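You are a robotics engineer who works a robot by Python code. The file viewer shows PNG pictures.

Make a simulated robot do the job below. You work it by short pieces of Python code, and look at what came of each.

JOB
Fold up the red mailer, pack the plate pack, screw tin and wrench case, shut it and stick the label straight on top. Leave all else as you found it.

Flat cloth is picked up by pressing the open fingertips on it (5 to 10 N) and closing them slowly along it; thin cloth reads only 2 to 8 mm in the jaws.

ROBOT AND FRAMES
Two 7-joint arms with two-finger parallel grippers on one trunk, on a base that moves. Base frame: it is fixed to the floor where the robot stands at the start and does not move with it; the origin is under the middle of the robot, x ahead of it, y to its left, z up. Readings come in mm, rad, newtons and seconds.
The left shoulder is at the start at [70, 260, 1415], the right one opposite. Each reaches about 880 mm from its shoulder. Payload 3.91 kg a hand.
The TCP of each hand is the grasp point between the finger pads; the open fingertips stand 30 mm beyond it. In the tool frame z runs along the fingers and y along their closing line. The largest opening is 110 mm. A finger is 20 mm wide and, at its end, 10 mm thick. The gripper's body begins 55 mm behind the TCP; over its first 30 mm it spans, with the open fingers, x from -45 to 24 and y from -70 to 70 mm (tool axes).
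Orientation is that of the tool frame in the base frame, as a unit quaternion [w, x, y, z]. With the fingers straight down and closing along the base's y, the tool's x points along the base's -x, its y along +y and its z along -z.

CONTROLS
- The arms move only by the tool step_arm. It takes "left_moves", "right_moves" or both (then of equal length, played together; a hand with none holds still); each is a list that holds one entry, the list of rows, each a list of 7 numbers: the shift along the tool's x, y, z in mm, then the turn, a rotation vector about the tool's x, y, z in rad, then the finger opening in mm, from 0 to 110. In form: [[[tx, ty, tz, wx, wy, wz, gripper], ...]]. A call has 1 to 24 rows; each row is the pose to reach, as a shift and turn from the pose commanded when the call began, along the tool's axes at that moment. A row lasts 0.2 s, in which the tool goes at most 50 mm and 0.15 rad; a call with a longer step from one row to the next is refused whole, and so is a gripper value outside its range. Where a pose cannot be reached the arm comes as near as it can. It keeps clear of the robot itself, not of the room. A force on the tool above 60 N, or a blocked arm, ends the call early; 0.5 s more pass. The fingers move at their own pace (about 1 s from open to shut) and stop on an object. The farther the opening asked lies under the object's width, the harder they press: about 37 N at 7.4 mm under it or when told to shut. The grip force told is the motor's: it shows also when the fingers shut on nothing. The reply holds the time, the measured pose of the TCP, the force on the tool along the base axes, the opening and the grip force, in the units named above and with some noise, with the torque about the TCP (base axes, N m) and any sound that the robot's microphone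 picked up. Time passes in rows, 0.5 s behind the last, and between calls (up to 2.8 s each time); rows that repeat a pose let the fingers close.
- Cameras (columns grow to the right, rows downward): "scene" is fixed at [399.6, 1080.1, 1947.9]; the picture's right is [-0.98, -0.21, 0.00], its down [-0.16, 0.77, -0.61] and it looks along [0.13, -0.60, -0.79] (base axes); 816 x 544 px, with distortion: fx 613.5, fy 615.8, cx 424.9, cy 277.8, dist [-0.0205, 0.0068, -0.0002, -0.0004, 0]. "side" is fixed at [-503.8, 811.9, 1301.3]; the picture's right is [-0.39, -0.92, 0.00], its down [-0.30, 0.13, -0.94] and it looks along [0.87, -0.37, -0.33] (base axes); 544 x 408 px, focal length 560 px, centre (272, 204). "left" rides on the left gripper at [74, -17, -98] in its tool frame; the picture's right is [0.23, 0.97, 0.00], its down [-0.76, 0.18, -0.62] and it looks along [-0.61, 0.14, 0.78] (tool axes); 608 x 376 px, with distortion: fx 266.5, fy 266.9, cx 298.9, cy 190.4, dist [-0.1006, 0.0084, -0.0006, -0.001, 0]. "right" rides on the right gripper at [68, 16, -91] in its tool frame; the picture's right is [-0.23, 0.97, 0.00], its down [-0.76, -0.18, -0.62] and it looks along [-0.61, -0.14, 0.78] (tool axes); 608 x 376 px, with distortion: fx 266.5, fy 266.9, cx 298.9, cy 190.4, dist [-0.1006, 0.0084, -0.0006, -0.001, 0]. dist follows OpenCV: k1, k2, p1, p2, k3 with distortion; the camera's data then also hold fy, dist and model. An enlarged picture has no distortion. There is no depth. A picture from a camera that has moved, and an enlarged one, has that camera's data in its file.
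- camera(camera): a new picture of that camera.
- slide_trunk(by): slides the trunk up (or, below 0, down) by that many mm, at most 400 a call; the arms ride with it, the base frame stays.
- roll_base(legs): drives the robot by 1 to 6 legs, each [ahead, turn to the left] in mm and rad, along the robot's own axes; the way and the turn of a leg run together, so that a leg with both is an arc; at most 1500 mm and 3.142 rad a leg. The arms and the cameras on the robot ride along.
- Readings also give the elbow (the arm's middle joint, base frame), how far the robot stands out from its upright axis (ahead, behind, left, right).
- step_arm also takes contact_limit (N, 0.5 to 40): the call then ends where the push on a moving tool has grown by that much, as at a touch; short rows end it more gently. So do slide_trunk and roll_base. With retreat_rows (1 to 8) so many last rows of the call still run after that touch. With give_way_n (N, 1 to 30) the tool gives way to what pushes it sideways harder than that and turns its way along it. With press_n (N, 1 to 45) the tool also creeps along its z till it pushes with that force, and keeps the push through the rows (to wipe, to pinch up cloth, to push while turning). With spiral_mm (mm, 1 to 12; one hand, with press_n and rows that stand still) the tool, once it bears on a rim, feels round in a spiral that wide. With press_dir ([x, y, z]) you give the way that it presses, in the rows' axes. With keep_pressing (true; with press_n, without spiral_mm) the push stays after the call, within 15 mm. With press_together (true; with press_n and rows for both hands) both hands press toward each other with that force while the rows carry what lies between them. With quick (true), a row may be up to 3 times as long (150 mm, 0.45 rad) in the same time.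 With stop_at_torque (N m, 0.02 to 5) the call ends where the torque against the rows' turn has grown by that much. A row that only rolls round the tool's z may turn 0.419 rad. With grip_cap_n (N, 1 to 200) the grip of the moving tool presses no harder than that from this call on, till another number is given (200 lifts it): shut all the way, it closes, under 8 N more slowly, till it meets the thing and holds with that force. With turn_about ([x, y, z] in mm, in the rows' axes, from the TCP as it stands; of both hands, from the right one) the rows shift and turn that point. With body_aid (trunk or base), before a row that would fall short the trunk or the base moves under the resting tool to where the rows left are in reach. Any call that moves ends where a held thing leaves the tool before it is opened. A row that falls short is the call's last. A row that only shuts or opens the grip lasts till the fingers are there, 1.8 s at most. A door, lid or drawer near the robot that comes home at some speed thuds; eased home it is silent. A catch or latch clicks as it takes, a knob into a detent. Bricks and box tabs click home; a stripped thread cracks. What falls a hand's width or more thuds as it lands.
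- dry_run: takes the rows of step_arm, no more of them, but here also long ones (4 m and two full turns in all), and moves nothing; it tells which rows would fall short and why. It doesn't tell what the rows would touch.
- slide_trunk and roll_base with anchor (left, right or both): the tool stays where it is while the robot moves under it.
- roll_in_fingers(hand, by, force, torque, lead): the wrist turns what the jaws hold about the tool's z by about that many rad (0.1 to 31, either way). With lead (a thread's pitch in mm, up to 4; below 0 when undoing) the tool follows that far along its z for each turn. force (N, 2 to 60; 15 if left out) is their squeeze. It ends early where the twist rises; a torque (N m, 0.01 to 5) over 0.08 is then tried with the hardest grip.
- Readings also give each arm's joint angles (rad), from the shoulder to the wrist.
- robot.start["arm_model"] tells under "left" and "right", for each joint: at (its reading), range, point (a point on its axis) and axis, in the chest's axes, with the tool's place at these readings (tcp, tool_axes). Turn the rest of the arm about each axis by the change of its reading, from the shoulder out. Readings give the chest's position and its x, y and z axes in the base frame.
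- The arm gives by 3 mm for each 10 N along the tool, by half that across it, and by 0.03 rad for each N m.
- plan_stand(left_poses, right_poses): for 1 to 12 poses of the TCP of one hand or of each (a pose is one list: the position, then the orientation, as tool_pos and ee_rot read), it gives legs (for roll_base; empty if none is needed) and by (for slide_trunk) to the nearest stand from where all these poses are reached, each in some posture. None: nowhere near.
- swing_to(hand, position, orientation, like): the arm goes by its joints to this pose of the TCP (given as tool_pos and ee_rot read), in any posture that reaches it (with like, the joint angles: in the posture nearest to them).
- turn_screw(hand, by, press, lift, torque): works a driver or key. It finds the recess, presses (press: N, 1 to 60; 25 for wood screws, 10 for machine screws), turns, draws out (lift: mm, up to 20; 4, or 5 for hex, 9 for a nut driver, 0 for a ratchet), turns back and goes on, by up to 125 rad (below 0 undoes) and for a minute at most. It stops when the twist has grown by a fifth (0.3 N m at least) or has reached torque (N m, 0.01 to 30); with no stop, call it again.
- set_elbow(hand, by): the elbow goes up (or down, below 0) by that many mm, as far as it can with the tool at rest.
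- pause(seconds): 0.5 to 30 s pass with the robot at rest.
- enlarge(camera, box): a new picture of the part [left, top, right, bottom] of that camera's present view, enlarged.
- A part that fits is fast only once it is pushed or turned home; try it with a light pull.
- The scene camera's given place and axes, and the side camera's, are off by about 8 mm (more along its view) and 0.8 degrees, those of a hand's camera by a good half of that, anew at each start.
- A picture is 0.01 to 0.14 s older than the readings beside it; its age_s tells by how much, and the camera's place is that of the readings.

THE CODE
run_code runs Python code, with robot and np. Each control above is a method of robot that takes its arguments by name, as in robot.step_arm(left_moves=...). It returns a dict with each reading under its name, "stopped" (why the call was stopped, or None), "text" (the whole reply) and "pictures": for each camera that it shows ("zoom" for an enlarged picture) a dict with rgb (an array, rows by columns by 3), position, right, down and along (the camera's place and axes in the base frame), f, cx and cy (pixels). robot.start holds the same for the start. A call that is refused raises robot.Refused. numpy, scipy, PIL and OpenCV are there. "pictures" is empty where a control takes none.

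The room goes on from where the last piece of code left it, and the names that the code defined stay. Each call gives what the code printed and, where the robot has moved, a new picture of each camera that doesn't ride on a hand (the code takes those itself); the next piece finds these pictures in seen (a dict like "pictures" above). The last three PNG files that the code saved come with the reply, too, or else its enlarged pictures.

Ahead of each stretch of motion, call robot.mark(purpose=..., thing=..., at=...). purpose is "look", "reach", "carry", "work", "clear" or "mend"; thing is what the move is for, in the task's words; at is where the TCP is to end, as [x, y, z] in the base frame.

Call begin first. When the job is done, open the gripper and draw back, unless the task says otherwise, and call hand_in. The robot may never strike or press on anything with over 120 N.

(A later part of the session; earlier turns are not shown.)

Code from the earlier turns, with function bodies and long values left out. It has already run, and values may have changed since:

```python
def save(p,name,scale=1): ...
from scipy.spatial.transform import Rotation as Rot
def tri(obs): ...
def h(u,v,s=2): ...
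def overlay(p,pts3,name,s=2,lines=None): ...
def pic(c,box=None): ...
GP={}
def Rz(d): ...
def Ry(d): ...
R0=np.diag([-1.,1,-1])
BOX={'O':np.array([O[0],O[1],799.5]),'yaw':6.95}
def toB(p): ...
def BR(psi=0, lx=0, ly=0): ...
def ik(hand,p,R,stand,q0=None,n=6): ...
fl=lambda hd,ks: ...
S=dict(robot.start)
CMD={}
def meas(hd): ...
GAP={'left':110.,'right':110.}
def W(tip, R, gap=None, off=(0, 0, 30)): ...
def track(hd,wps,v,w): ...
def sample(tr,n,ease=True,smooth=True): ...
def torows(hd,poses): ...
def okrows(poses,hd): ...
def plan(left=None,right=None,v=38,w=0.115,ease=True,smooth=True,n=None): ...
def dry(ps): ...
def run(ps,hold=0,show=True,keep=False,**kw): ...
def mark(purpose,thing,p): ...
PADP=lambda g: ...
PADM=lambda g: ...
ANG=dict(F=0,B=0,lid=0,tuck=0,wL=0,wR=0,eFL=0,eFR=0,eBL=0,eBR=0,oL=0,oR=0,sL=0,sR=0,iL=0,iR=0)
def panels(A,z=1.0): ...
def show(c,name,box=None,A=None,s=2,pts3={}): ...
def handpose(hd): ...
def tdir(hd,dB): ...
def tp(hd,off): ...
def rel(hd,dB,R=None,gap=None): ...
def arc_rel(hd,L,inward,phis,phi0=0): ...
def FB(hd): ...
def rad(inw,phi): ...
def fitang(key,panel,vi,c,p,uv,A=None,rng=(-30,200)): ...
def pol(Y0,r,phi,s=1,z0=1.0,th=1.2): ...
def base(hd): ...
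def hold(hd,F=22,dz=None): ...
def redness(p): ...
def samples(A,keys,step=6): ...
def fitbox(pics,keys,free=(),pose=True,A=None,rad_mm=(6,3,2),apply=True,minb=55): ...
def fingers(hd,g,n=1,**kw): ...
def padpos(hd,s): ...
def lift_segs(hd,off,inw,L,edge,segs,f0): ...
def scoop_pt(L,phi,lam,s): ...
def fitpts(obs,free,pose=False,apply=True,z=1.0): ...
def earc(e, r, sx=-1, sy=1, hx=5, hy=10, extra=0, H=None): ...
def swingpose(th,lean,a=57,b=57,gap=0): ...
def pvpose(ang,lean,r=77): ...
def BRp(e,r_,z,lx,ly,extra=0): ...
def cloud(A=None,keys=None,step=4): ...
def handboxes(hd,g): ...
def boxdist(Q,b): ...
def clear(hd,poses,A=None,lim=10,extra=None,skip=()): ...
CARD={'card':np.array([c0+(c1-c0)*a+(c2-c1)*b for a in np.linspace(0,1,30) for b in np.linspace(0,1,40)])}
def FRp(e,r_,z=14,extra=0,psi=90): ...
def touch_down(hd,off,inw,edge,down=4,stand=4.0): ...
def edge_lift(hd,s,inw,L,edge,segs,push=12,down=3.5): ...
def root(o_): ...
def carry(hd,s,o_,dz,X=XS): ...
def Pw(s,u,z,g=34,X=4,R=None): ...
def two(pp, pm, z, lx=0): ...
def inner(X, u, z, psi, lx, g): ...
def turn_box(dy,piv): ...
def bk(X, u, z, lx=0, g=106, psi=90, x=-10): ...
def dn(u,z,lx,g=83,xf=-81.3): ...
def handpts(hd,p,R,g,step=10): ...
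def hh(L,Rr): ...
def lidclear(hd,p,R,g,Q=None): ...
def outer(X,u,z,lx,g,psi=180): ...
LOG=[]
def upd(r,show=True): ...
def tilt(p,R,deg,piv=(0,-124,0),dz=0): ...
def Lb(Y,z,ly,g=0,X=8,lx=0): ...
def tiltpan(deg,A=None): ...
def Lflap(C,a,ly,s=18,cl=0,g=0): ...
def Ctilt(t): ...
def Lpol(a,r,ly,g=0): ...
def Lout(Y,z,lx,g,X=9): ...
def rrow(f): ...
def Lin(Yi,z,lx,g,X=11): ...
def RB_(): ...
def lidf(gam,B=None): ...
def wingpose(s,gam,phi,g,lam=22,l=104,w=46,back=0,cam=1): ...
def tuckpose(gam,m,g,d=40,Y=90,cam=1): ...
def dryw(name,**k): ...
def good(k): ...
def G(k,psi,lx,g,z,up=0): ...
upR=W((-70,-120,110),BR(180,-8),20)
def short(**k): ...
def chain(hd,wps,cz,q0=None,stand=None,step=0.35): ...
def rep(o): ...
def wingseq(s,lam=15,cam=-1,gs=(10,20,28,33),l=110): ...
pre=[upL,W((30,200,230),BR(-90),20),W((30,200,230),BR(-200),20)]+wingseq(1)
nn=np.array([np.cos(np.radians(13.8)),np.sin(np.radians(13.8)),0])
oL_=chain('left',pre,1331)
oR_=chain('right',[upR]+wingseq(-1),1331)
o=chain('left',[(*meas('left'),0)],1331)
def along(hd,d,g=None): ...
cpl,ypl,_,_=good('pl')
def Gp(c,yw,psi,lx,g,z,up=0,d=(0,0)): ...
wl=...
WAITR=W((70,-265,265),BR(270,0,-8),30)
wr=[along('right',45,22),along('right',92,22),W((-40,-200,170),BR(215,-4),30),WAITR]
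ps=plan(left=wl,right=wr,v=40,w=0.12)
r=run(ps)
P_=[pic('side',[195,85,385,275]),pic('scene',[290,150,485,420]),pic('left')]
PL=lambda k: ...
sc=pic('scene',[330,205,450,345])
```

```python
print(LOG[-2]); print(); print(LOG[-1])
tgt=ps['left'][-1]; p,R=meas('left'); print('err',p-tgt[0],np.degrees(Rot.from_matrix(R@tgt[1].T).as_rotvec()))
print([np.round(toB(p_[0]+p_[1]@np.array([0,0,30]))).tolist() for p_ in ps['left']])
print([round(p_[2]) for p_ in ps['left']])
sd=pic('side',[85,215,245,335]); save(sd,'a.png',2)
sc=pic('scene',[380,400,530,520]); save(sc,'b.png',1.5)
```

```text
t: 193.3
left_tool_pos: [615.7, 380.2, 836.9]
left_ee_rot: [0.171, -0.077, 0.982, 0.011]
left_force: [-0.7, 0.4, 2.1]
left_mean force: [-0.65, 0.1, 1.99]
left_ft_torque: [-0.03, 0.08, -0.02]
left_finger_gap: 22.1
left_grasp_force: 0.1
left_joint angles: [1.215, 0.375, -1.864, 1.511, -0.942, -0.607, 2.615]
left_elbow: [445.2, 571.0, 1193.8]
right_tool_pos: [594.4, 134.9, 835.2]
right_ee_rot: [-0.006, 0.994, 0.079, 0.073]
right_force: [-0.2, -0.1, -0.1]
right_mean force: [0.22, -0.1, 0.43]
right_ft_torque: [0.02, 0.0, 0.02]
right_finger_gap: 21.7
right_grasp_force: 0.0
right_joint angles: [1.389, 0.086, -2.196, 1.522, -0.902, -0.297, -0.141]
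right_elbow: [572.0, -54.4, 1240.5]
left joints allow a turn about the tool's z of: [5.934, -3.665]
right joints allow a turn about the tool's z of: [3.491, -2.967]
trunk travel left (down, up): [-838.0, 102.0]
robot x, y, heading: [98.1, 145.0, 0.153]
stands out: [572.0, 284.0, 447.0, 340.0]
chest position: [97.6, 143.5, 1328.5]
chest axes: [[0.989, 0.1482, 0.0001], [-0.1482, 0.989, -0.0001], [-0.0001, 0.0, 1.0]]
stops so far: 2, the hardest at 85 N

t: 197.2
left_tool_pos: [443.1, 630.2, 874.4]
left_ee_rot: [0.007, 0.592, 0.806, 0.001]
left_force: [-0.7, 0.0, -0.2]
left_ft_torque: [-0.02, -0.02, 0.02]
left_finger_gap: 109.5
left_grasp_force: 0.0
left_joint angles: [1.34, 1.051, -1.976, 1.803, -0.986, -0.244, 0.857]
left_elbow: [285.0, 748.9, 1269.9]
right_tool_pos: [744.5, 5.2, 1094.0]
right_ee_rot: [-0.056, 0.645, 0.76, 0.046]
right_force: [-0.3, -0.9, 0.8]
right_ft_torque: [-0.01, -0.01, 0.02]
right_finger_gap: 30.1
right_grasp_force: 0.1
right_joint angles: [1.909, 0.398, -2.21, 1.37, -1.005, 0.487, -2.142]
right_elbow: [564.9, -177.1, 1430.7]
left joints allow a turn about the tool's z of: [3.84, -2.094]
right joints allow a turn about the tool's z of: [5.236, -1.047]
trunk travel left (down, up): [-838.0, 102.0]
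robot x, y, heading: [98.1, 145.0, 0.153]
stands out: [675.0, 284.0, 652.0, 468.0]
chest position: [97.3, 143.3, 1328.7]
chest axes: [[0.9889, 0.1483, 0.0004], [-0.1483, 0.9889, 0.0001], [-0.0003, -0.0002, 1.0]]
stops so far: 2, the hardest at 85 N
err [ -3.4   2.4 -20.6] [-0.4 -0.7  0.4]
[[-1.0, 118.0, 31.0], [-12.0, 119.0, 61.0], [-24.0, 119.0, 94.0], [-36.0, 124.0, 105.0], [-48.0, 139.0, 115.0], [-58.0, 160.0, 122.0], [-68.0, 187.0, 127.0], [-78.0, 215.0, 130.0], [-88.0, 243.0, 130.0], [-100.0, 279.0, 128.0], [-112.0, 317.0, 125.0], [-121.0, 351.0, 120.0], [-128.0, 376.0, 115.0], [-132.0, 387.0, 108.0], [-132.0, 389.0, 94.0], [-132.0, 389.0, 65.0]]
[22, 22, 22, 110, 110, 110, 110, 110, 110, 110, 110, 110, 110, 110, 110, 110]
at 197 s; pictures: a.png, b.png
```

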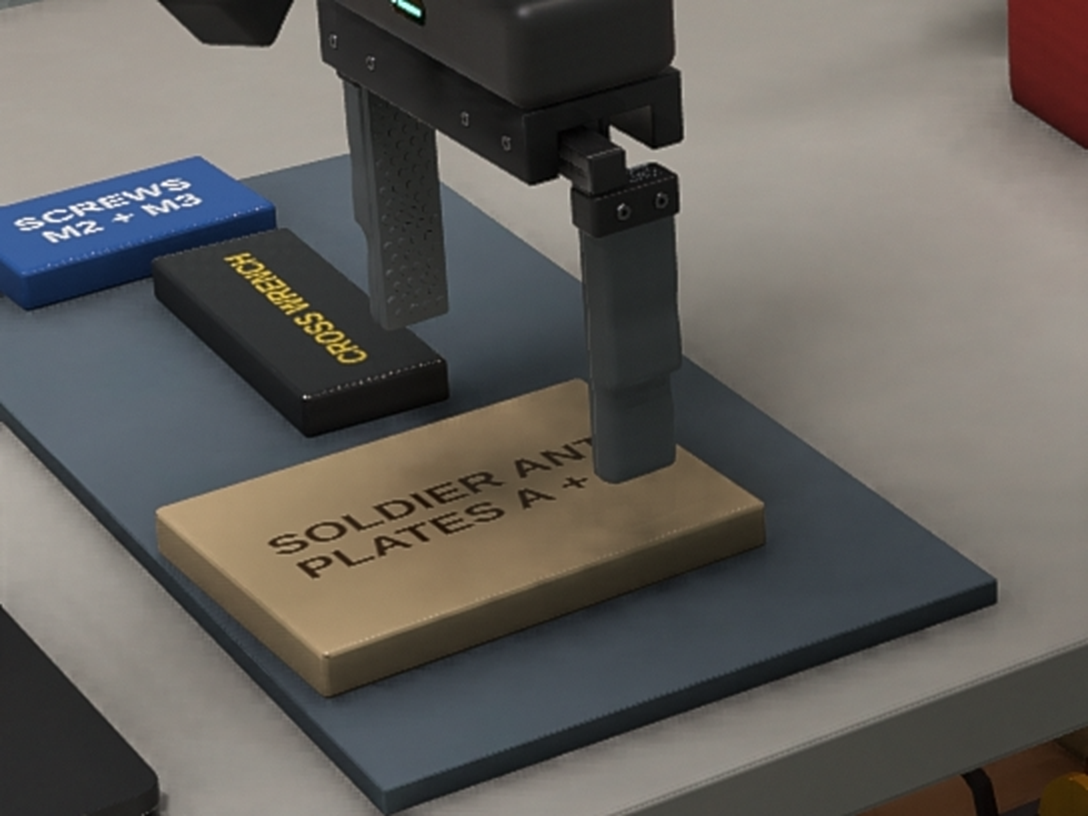

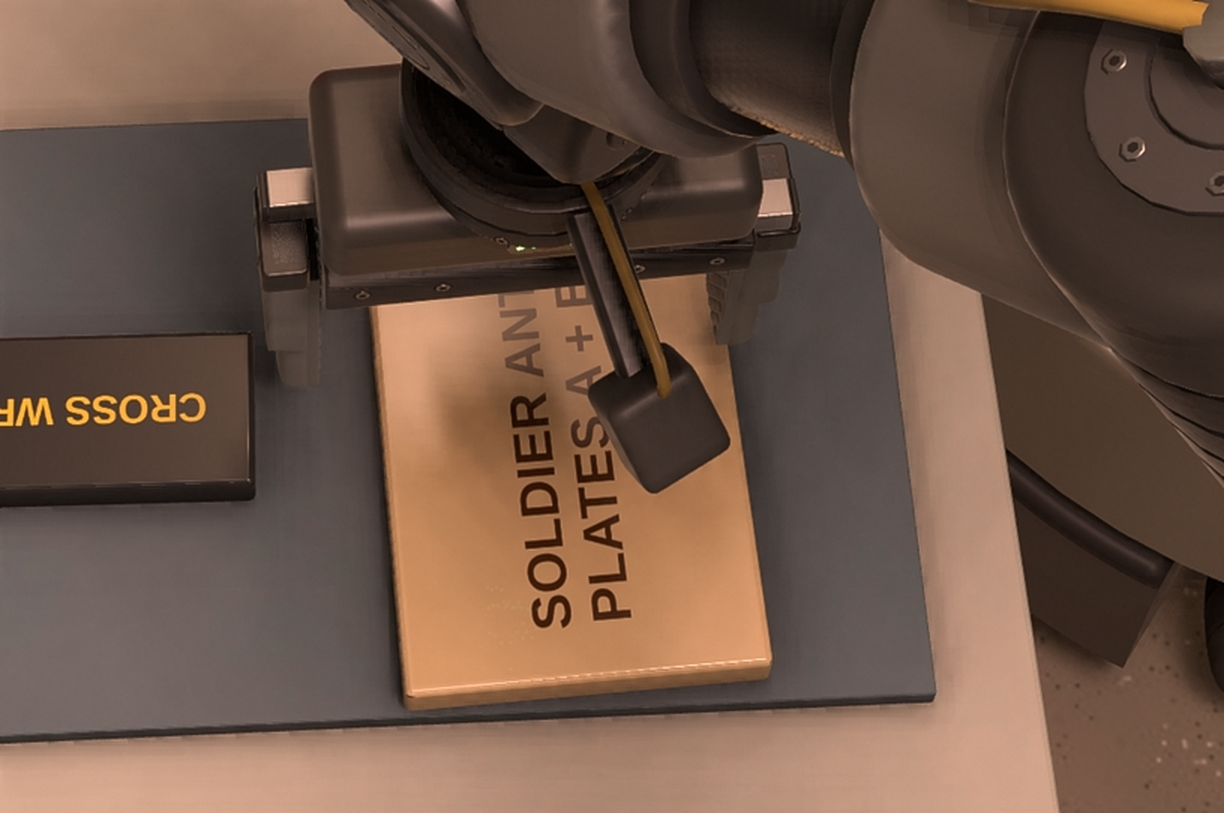

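```python
pl_=pic('left'); print('cam',pl_['position'])
def h15(u,v): return ((u+.5)/1.5-.5,(v+.5)/1.5-.5)
new={}
new['pl_fL'],e=tri([(sd,h(327,655)),(sc,h15(770,660))]); print(new['pl_fL'],e)
new['pl_bL'],e=tri([(sd,h(157,511)),(sc,h15(404,693))]); print(new['pl_bL'],e)
new['pl_fR'],e=tri([(sd,h(765,505)),(pl_,h(394,313))]); print(new['pl_fR'],e)
new['pl_bR'],e=tri([(sd,h(583,379)),(pl_,h(685,370))]); print(new['pl_bR'],e)
GP.update(new); print(good('pl'))
cpl,ypl,_,_=good('pl'); Rg=Rz(ypl)
rect=[cpl*[1,1,0]+Rg@np.array([a*49.5,b*64.2,819.7]) for a,b in((-1,-1),(-1,1),(1,1),(1,-1),(-1,-1))]
overlay(pl_,{},'a.png',2,lines=[rect,PL('wr'),PL('ti')]); overlay(sd,{},'b.png',2,lines=[rect,PL('wr'),PL('ti')])
```

```text
cam [406.9 687.4 969.3]
[361.3 697.2 819.4] [np.float64(0.7304239429006357), np.float64(0.7304239429007859)]
[456.7 725.2 818.8] [np.float64(0.3874077676632999), np.float64(0.3874077676632788)]
[395.8 574.4 820.1] [np.float64(0.1549386557315609), np.float64(0.15493865573157456)]
[494.5 601.2 817.7] [np.float64(1.025894421724274), np.float64(1.0258944217244585)]
(array([427.1, 649.5, 819. ]), np.float64(16.07279965172609), np.float64(100.89585503653268), np.float64(128.65392287958787))
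at 197 s; pictures: a.png, b.png
```

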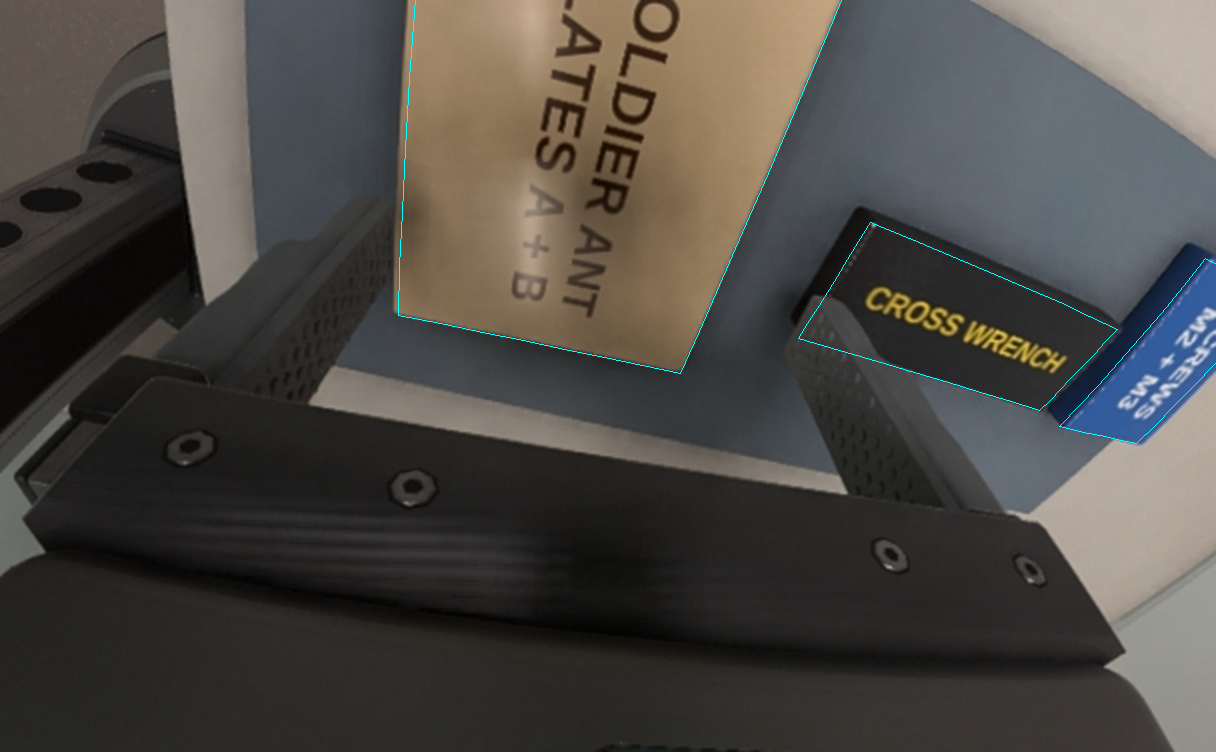

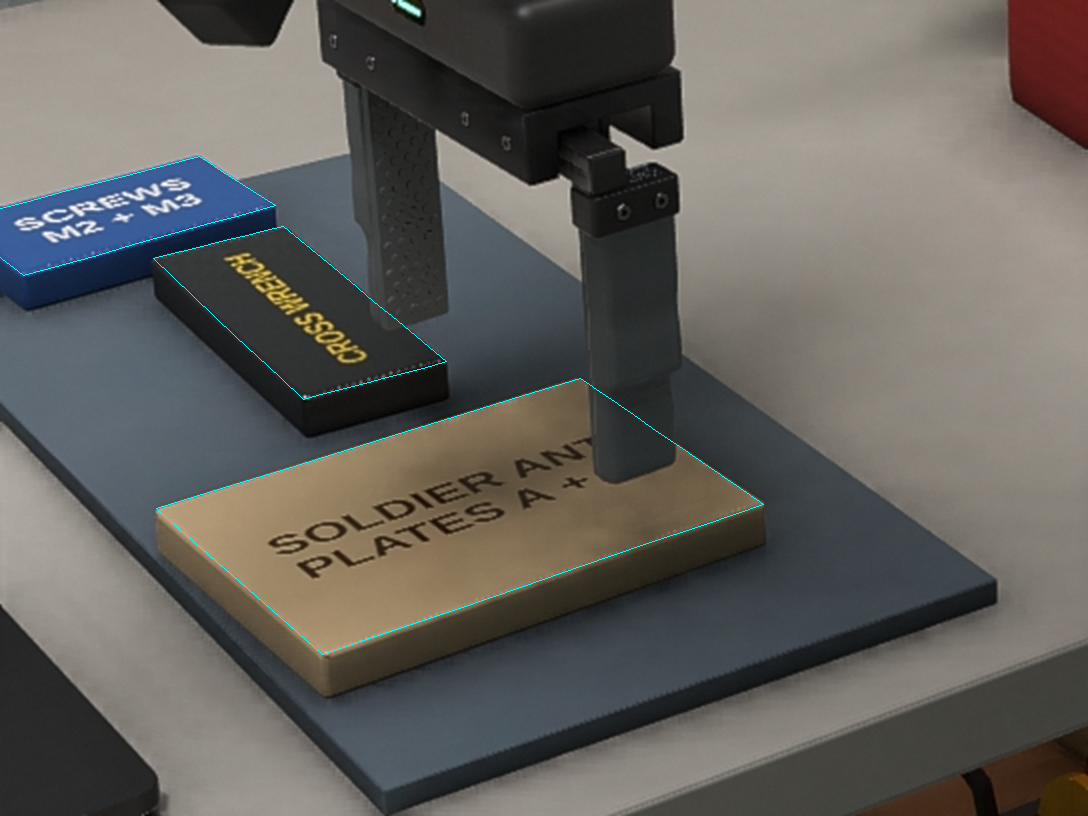

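```python
ypl=16.4; cpl=cpl+Rz(ypl)@np.array([-0.4,0,0])
ps=plan(left=[Gp(cpl,ypl,-90,0,110,834),Gp(cpl,ypl,-90,0,110,826)],v=14)
mark('reach','plate pack',Gp(cpl,ypl,-90,0,110,808)[0])
r=run(ps,show=False); p,R=meas('left'); print('err',p-ps['left'][-1][0],np.degrees(Rot.from_matrix(R@ps['left'][-1][1].T).as_rotvec()))
overlay(pic('left'),{},'a.png',2,lines=[rect])
ps=plan(left=[Gp(cpl,ypl,-90,0,110,808)],v=9)
r=run(ps,contact_limit=6,keep=True)
if not r['stopped']:
    r=fingers('left',94); print(S['left_finger_gap'],S['left_grasp_force'],FB('left'),meas('left')[0])
overlay(pic('left'),{},'b.png',2,lines=[rect])
```

```text
err [ 2.  -1.4  1.2] [ 0.   0.  -0.3]
t 199.9 stopped: None
  left B tcp [-149.4  411.3   38.8] tip [-149.5  411.4    8.8] F [-0.9  0.  -0.1] gap 109.5 0.0 q [1.28, 1.06, -2.02, 1.73, -0.88, -0.24, 0.76]
  right B tcp [  68.4 -272.   293.5] tip [  68.3 -267.7  263.8] F [-0.4 -0.9 -0.1] gap 30.1 0.0 q [1.91, 0.4, -2.21, 1.37, -1.0, 0.49, -2.14]
  >> left joints allow a turn about the tool's z of: [3.84, -2.269] | stops so far: 2, the hardest at 85 N
99.5 21.7 [-0.2  0.2  0.3] [426.  648.  839.4]
at 201 s; pictures: scene, side, a.png, b.png
```

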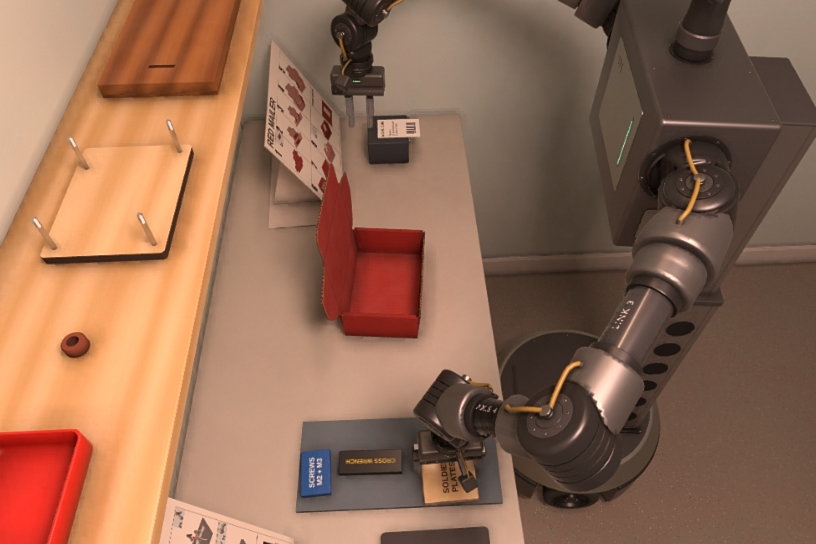

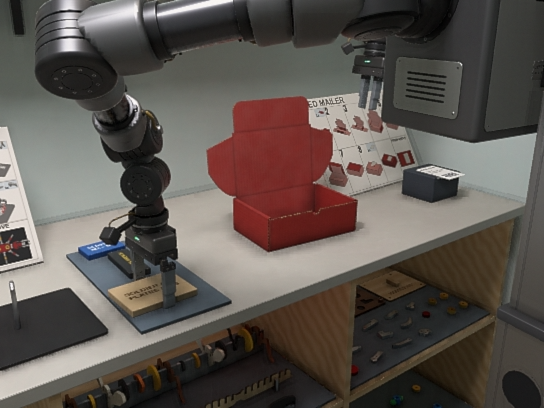

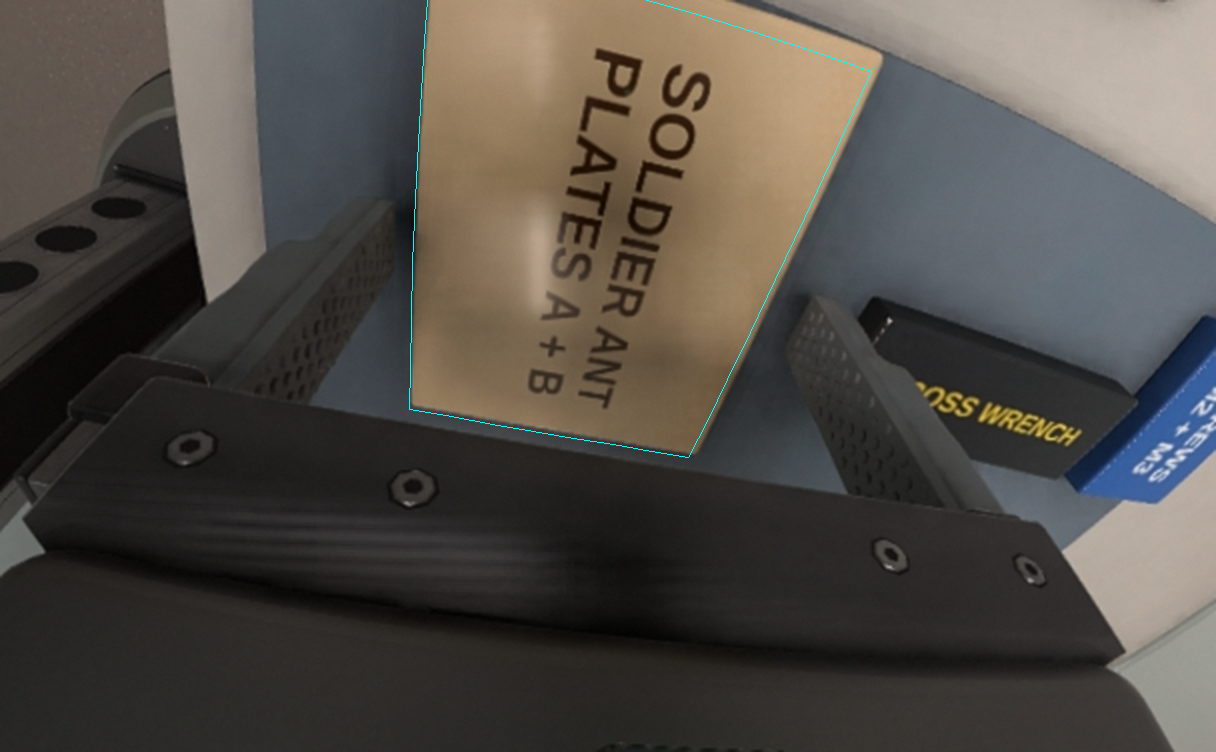

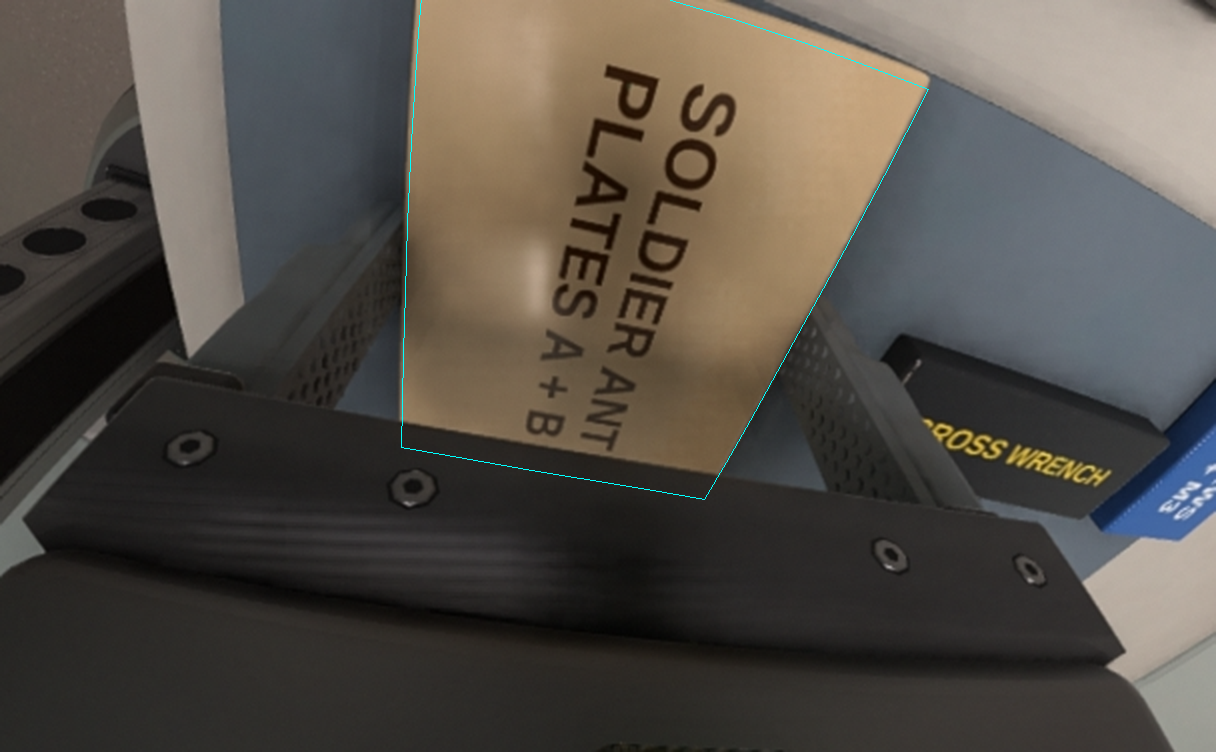

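```python
def carry_in(name,X,Y,z,R,g,zc=108,mid=None):
    t0=tp('left',(0,0,30)); R_=meas('left')[1]
    wp=[W((t0[0],t0[1],t0[2]+30),R_,g),W((t0[0]*0.7+X*0.3,t0[1]-60,zc-12),R_,g),W((X,Y+(150 if mid is None else mid),zc+4),R,g),W((X,Y+8,zc),R,g),W((X,Y,zc-35),R,g),W((X,Y,z+12),R,g)]
    ps=plan(left=wp,v=38); mark('carry',name,W((X,Y,z),R)[0])
    return ps
ps=carry_in('plate pack',3,36,6,BR(-90),94); dry(ps)
print([np.round(toB(p_[0]+p_[1]@np.array([0,0,30]))).tolist() for p_ in ps['left']])
clear('left',[(p,R,100) for p,R,g in ps['left']],A=ANG,lim=12)
```

```text
dry(16 rows): every row is in reach
[[-149.0, 412.0, 31.0], [-147.0, 407.0, 53.0], [-132.0, 388.0, 76.0], [-109.0, 359.0, 94.0], [-88.0, 331.0, 100.0], [-61.0, 299.0, 105.0], [-33.0, 264.0, 109.0], [-10.0, 226.0, 111.0], [3.0, 189.0, 112.0], [5.0, 144.0, 112.0], [5.0, 95.0, 111.0], [3.0, 58.0, 109.0], [3.0, 41.0, 103.0], [3.0, 36.0, 67.0], [3.0, 36.0, 40.0], [3.0, 36.0, 18.0]]
left near: nothing
at 201 s; pictures: scene, side
```

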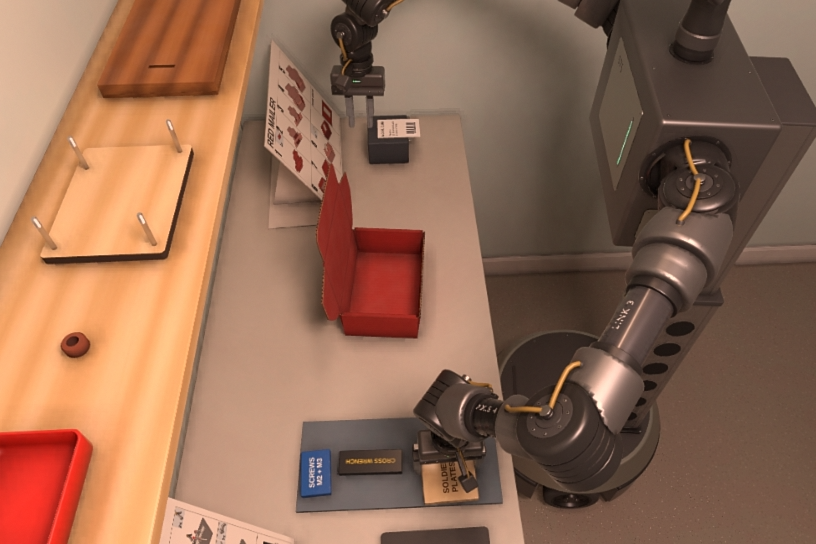

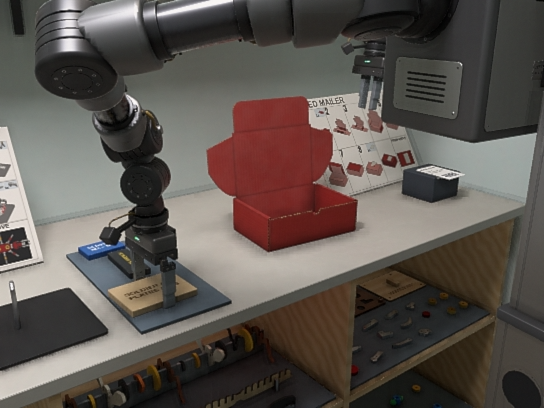

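```python
def boxcheck(keys=('lid','wR','wL','tuck','bot','F','oL','oR'),free=()):
    global P_
    P_=[pic('side',[195,85,385,275]),pic('scene',[290,150,485,420])]
    return fitbox(P_,list(keys),free=free,rad_mm=(6,3,2),apply=True)
rows=ps['left'][:12]+[W((3,40,104),BR(-90),94),W((3,36,96),BR(-90),94)]
r=run({'left':rows}); print('weight',FB('left'))
x=boxcheck(); ok=abs(x[0])<4 and abs(x[1])<4 and abs(x[2])<1.5
if ok and not r['stopped']:
    ps=plan(left=[W((3,36,60),BR(-90),94),W((3,36,15),BR(-90),94)],v=32)
    r=run(ps,keep=True,show=False); print(tp('left',(0,0,30)),FB('left'))
    r=run(plan(left=[W((3,36,3),BR(-90),94)],v=4,ease=False),contact_limit=4)
save(pic('left'),'a.png',2)
```

```text
t 204.5 stopped: None
  left B tcp [  3.6  33.2 125. ] tip [ 3.5 33.2 95. ] F [-0.2 -0.4 -1. ] gap 99.5 21.8 q [1.44, 0.09, -1.87, 1.26, -1.24, -0.03, 1.19]
  right B tcp [  68.4 -272.   293.5] tip [  68.3 -267.7  263.8] F [-0.4 -0.8 -0.1] gap 30.1 0.0 q [1.92, 0.4, -2.21, 1.37, -1.01, 0.49, -2.14]
  >> left joints allow a turn about the tool's z of: [4.538, -1.92] | stops so far: 2, the hardest at 85 N
weight [-0.2 -0.4 -1. ]
fit dX -0.0 dY 0.2 dyaw 0.02 {} n [231, 208] mad 0.51
[ 1.7 37.2 12.2] [-0.4  0.4 -1.7]
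t 206.9 stopped: stopped in row 3 (left hand): the force on the tool changed by as much as was asked; the commanded pose now lies on the row's line, as far along as the tool got
  left B tcp [ 3.6 36.7 33.3] tip [ 3.5 36.7  3.3] F [-0.4 -0.2  0.4] gap 99.5 22.6 q [1.29, 0.03, -1.97, 1.04, -1.09, -0.04, 1.05]
  right B tcp [  68.2 -272.3  293.5] tip [  68.1 -268.   263.8] F [ 0.  -0.6  0.1] gap 30.1 0.1 q [1.92, 0.4, -2.21, 1.37, -1.01, 0.49, -2.14]
  >> left joints allow a turn about the tool's z of: [4.363, -2.443] | stops so far: 2, the hardest at 85 N | stopped in row 3 (left hand): the force on the tool changed by as much as was asked; the commanded pose now lies on the row's line, as far along as the tool got
at 207 s; pictures: scene, side, a.png
```

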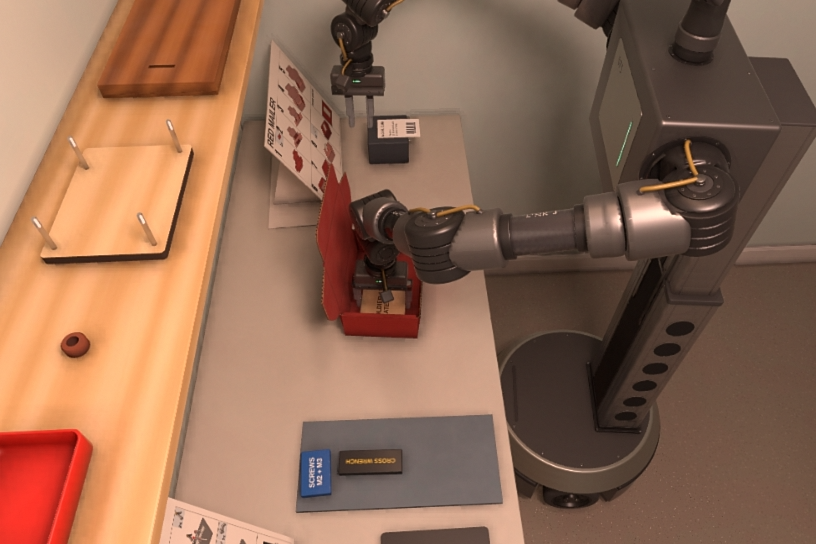

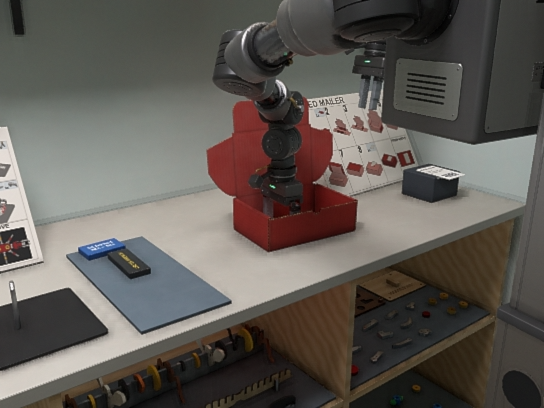

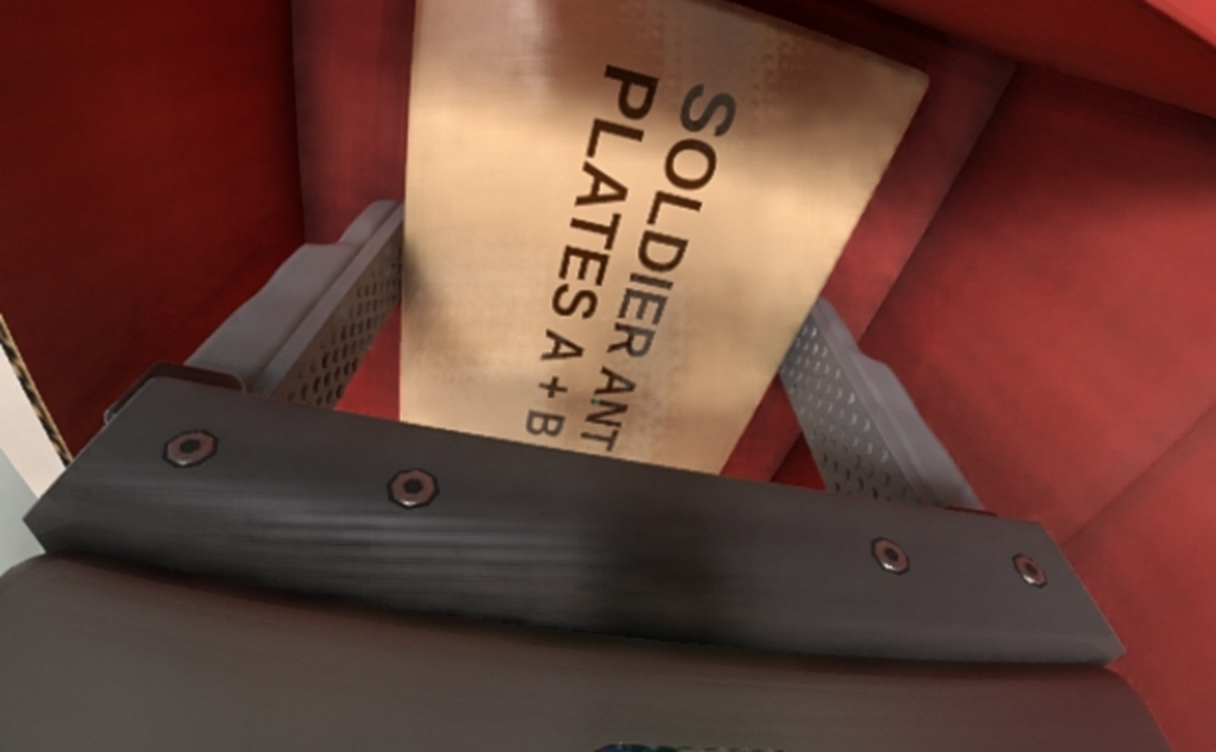

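```python
mark('clear','plate pack',meas('left')[0])
fingers('left',106); CMD.pop('left',None)
cti,yti,_,_=good('ti'); t0=tp('left',(0,0,30))
wp=[W((t0[0],t0[1],55),BR(-90),106),W((t0[0],t0[1]+4,102),BR(-90),106),W((15,200,120),BR(-50,-6),102),Gp(cti,yti,0,-15,102,812,up=80),Gp(cti,yti,0,-15,102,812,up=32)]
ps=plan(left=wp,v=40,w=0.125); dry(ps)
clear('left',ps['left'],A=ANG,lim=12)
mark('reach','screw tin',Gp(cti,yti,0,-15,102,810)[0])
r=run(ps); p,R=meas('left'); print('err',p-ps['left'][-1][0],np.degrees(Rot.from_matrix(R@ps['left'][-1][1].T).as_rotvec()))
pl_=pic('left'); overlay(pl_,{},'a.png',2,lines=[PL('wr'),PL('ti')])
sd=pic('side',[55,205,175,295]); overlay(sd,{},'b.png',2,lines=[PL('wr'),PL('ti')])
```

```text
dry(19 rows): every row is in reach
left near: nothing
t 212.2 stopped: None
  left B tcp [ 83.6 434.7  71.8] tip [ 91.2 435.7  42.8] F [-0.9 -0.8  0.3] gap 101.5 0.0 q [1.22, 0.74, -1.65, 0.96, -0.92, -0.12, 1.92]
  right B tcp [  68.4 -272.2  293.6] tip [  68.3 -267.9  263.9] F [ 0.2 -0.2  0.7] gap 30.1 0.1 q [1.91, 0.4, -2.21, 1.37, -1.0, 0.49, -2.14]
  >> left joints allow a turn about the tool's z of: [5.411, -5.76] | stops so far: 2, the hardest at 85 N
err [0.6 1.7 0.3] [-0.1  0.2 -0.3]
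at 212 s; pictures: scene, side, a.png, b.png
```

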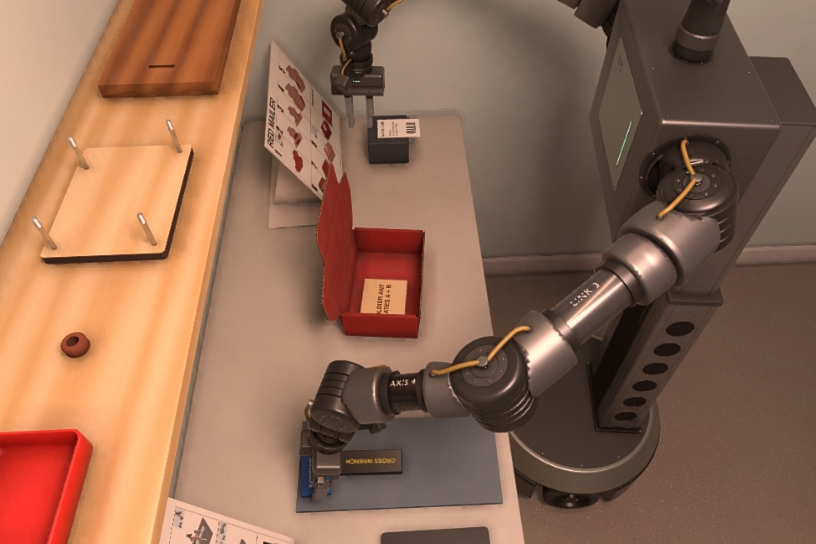

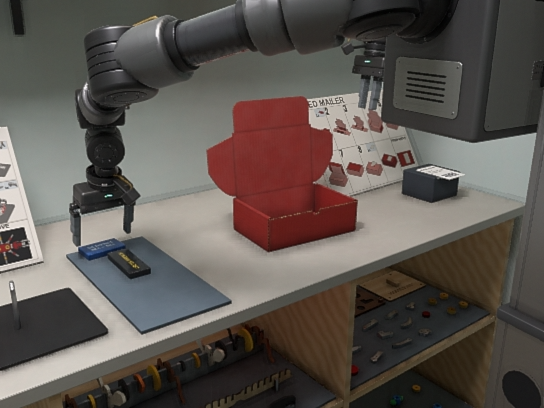

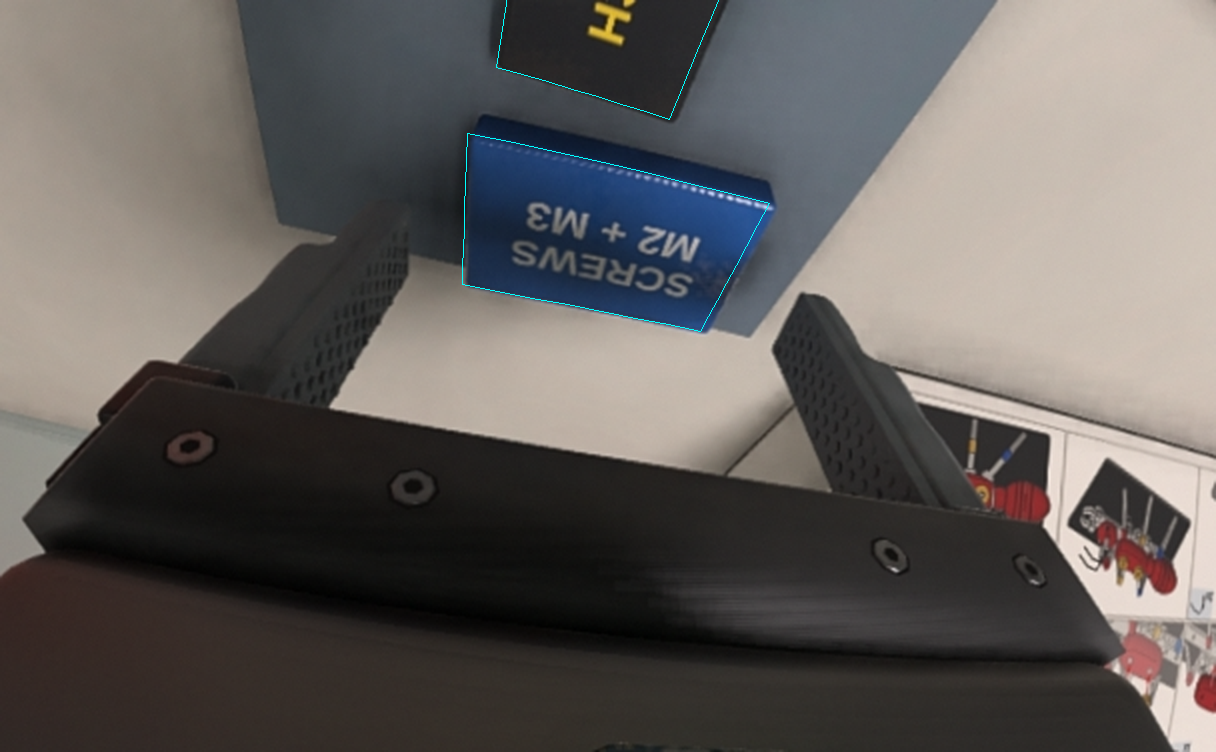

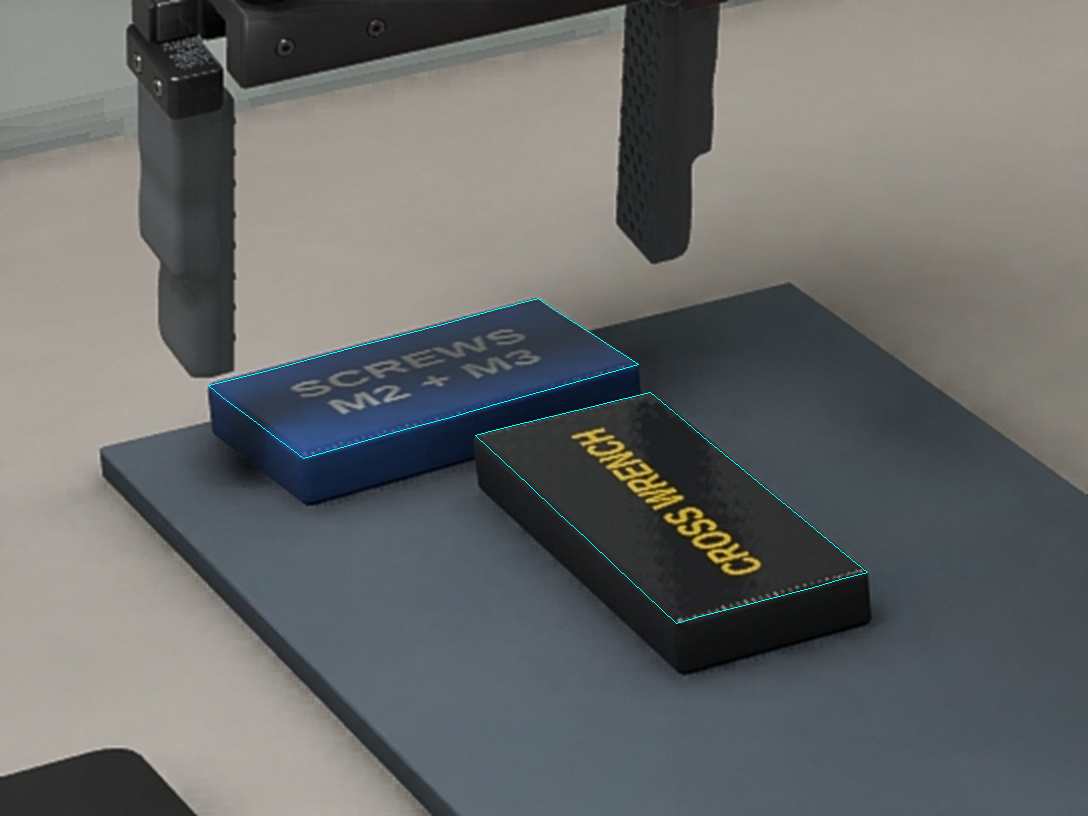

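```python
cti=cti+Rz(yti)@np.array([0,0.8,0])
r=run(plan(left=[Gp(cti,yti,0,-15,102,810)],v=13),keep=True,show=False)
r=fingers('left',78); print(S['left_finger_gap'],S['left_grasp_force'],FB('left'),tp('left',(0,0,30)))
if S['left_finger_gap']>80:
    t0=tp('left',(0,0,30)); R_=meas('left')[1]; Rt=BR(0,-15)
    wp=[W((t0[0]-5,t0[1],t0[2]+30),R_,78),W((50,360,95),R_,78),W((8,200,112),Rt,78),W((6,50,108),Rt,78),W((6,36,92),Rt,78)]
    ps=plan(left=wp,v=38); dry(ps); clear('left',[(p,R,84) for p,R,g in ps['left']],A=ANG,lim=12)
    mark('carry','screw tin',W((6,36,20),Rt)[0])
    r=run(ps); x=boxcheck()
    if abs(x[0])<4 and abs(x[1])<4 and abs(x[2])<1.5 and not r['stopped']:
        r=run(plan(left=[W((6,36,29),Rt,78)],v=26),keep=True,show=False); print(tp('left',(0,0,30)),FB('left'))
        r=run(plan(left=[W((6,36,15),Rt,78)],v=4,ease=False),contact_limit=4)
save(pic('left'),'a.png',2)
```

```text
84.0 29.2 [ 0.  -0.6  0.4] [ 99.3 434.   10.5]
dry(13 rows): every row is in reach
left near: nothing
t 217.3 stopped: None
  left B tcp [ -2.6  34.3 122.9] tip [ 5.3 34.4 94. ] F [-0.3  1.1 -0.7] gap 84.0 28.8 q [1.37, 0.17, -1.77, 1.51, -1.27, -0.44, 2.9]
  right B tcp [  68.4 -272.2  293.5] tip [  68.3 -267.9  263.8] F [-0.   0.6  0.3] gap 30.1 0.1 q [1.92, 0.4, -2.21, 1.37, -1.01, 0.49, -2.14]
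  >> left joints allow a turn about the tool's z of: [6.283, -0.175] | stops so far: 2, the hardest at 85 N
fit dX -0.1 dY -0.1 dyaw -0.06 {} n [209, 192] mad 0.54
[ 7.  35.4 25.1] [ 0.  -0.4 -0.5]
t 219.6 stopped: stopped in row 4 (left hand): the force on the tool changed by as much as was asked; the commanded pose now lies on the row's line, as far along as the tool got
  left B tcp [ 0.3 36.  48.8] tip [ 8.1 36.1 19.8] F [ 0.1  0.1 -0.2] gap 84.0 29.3 q [1.24, 0.15, -1.83, 1.35, -1.09, -0.49, 2.73]
  right B tcp [  69.  -272.   292.8] tip [  68.9 -267.7  263.1] F [ 1.  -1.  -0.6] gap 30.1 0.0 q [1.91, 0.4, -2.21, 1.37, -1.01, 0.49, -2.14]
  >> left joints allow a turn about the tool's z of: [6.109, -3.491] | stops so far: 2, the hardest at 85 N | stopped in row 4 (left hand): the force on the tool changed by as much as was asked; the commanded pose now lies on the row's line, as far along as the tool got
at 220 s; pictures: scene, side, a.png
```

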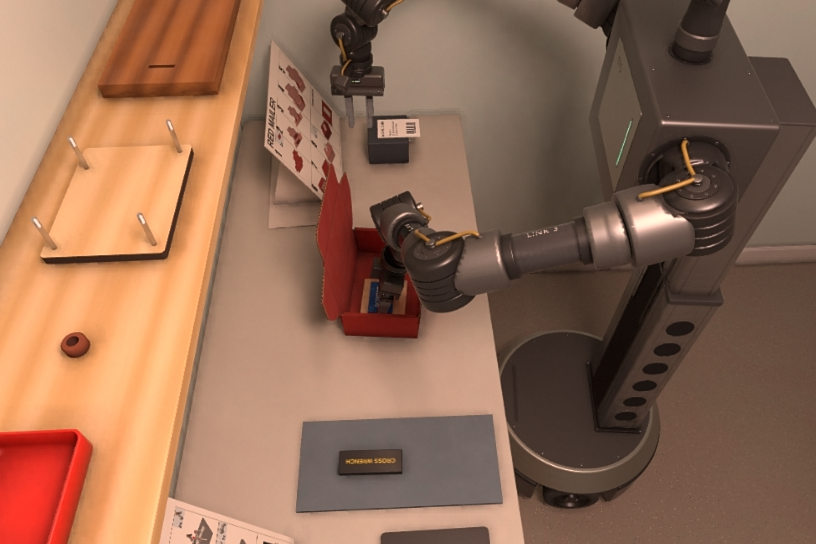

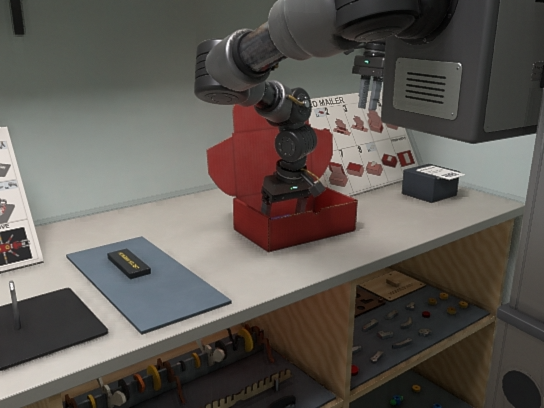

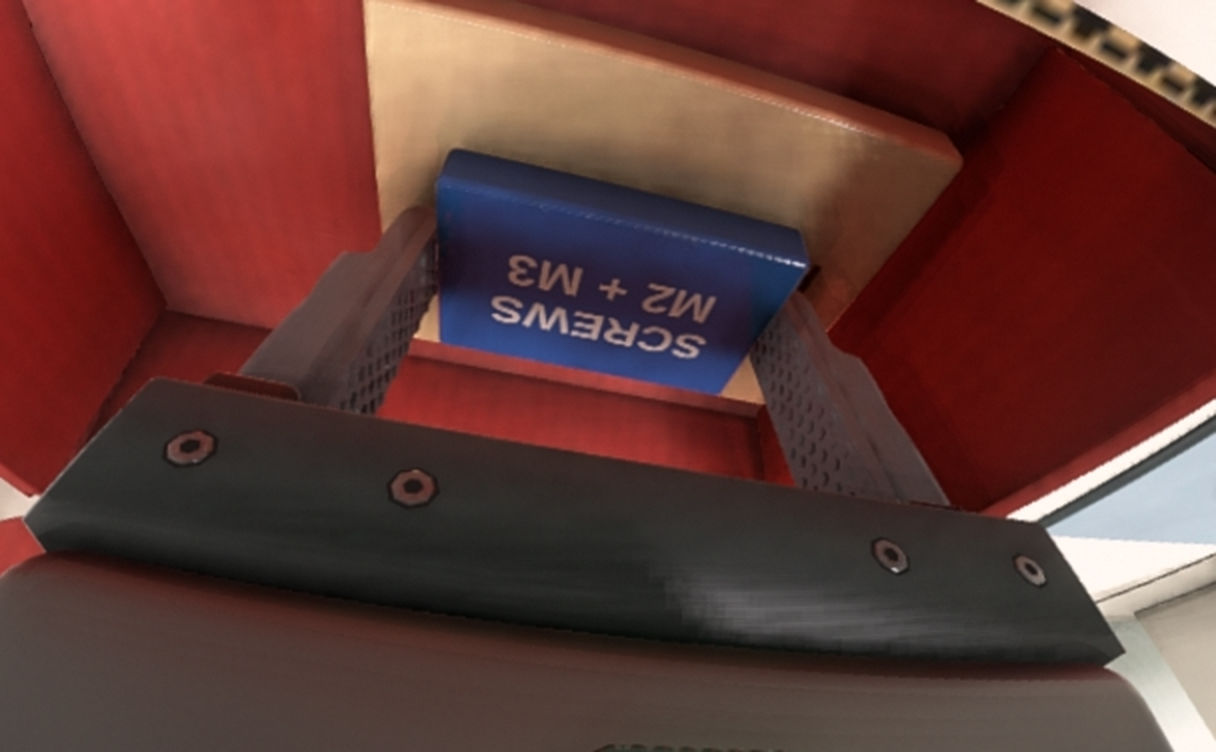

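```python
mark('clear','screw tin',meas('left')[0])
fingers('left',93); CMD.pop('left',None)
cwr,ywr,_,_=good('wr'); t0=tp('left',(0,0,30))
dryw('wrench',left=[W((0,36,110),BR(0,-10),90),Gp(cwr,ywr,0,0,66,880),Gp(cwr,ywr,0,0,66,808),Gp(cwr,ywr,0,0,66,900),W((8,100,110),BR(0,0),40),W((8,-66,105),BR(0,0),40),W((8,-66,50),BR(0,0),40),W((8,-66,5),BR(0,0),40),W((8,-66,100),BR(0,0),40)])
for lx in(0,-10): print(lx,rep(chain('left',[W((8,-66,100),BR(0,lx),40),W((8,-66,5),BR(0,lx),40)],1329)))
```

```text
wrench : every row is in reach
0 0.19 0.07  qend [1.2, -0.3, -1.9, 0.4, -1.2, 0.0, 2.4]
-10 0.18 0.25  qend [1.0, -0.1, -1.3, 0.8, -1.2, -0.8, 2.3]
at 220 s; pictures: scene, side
```

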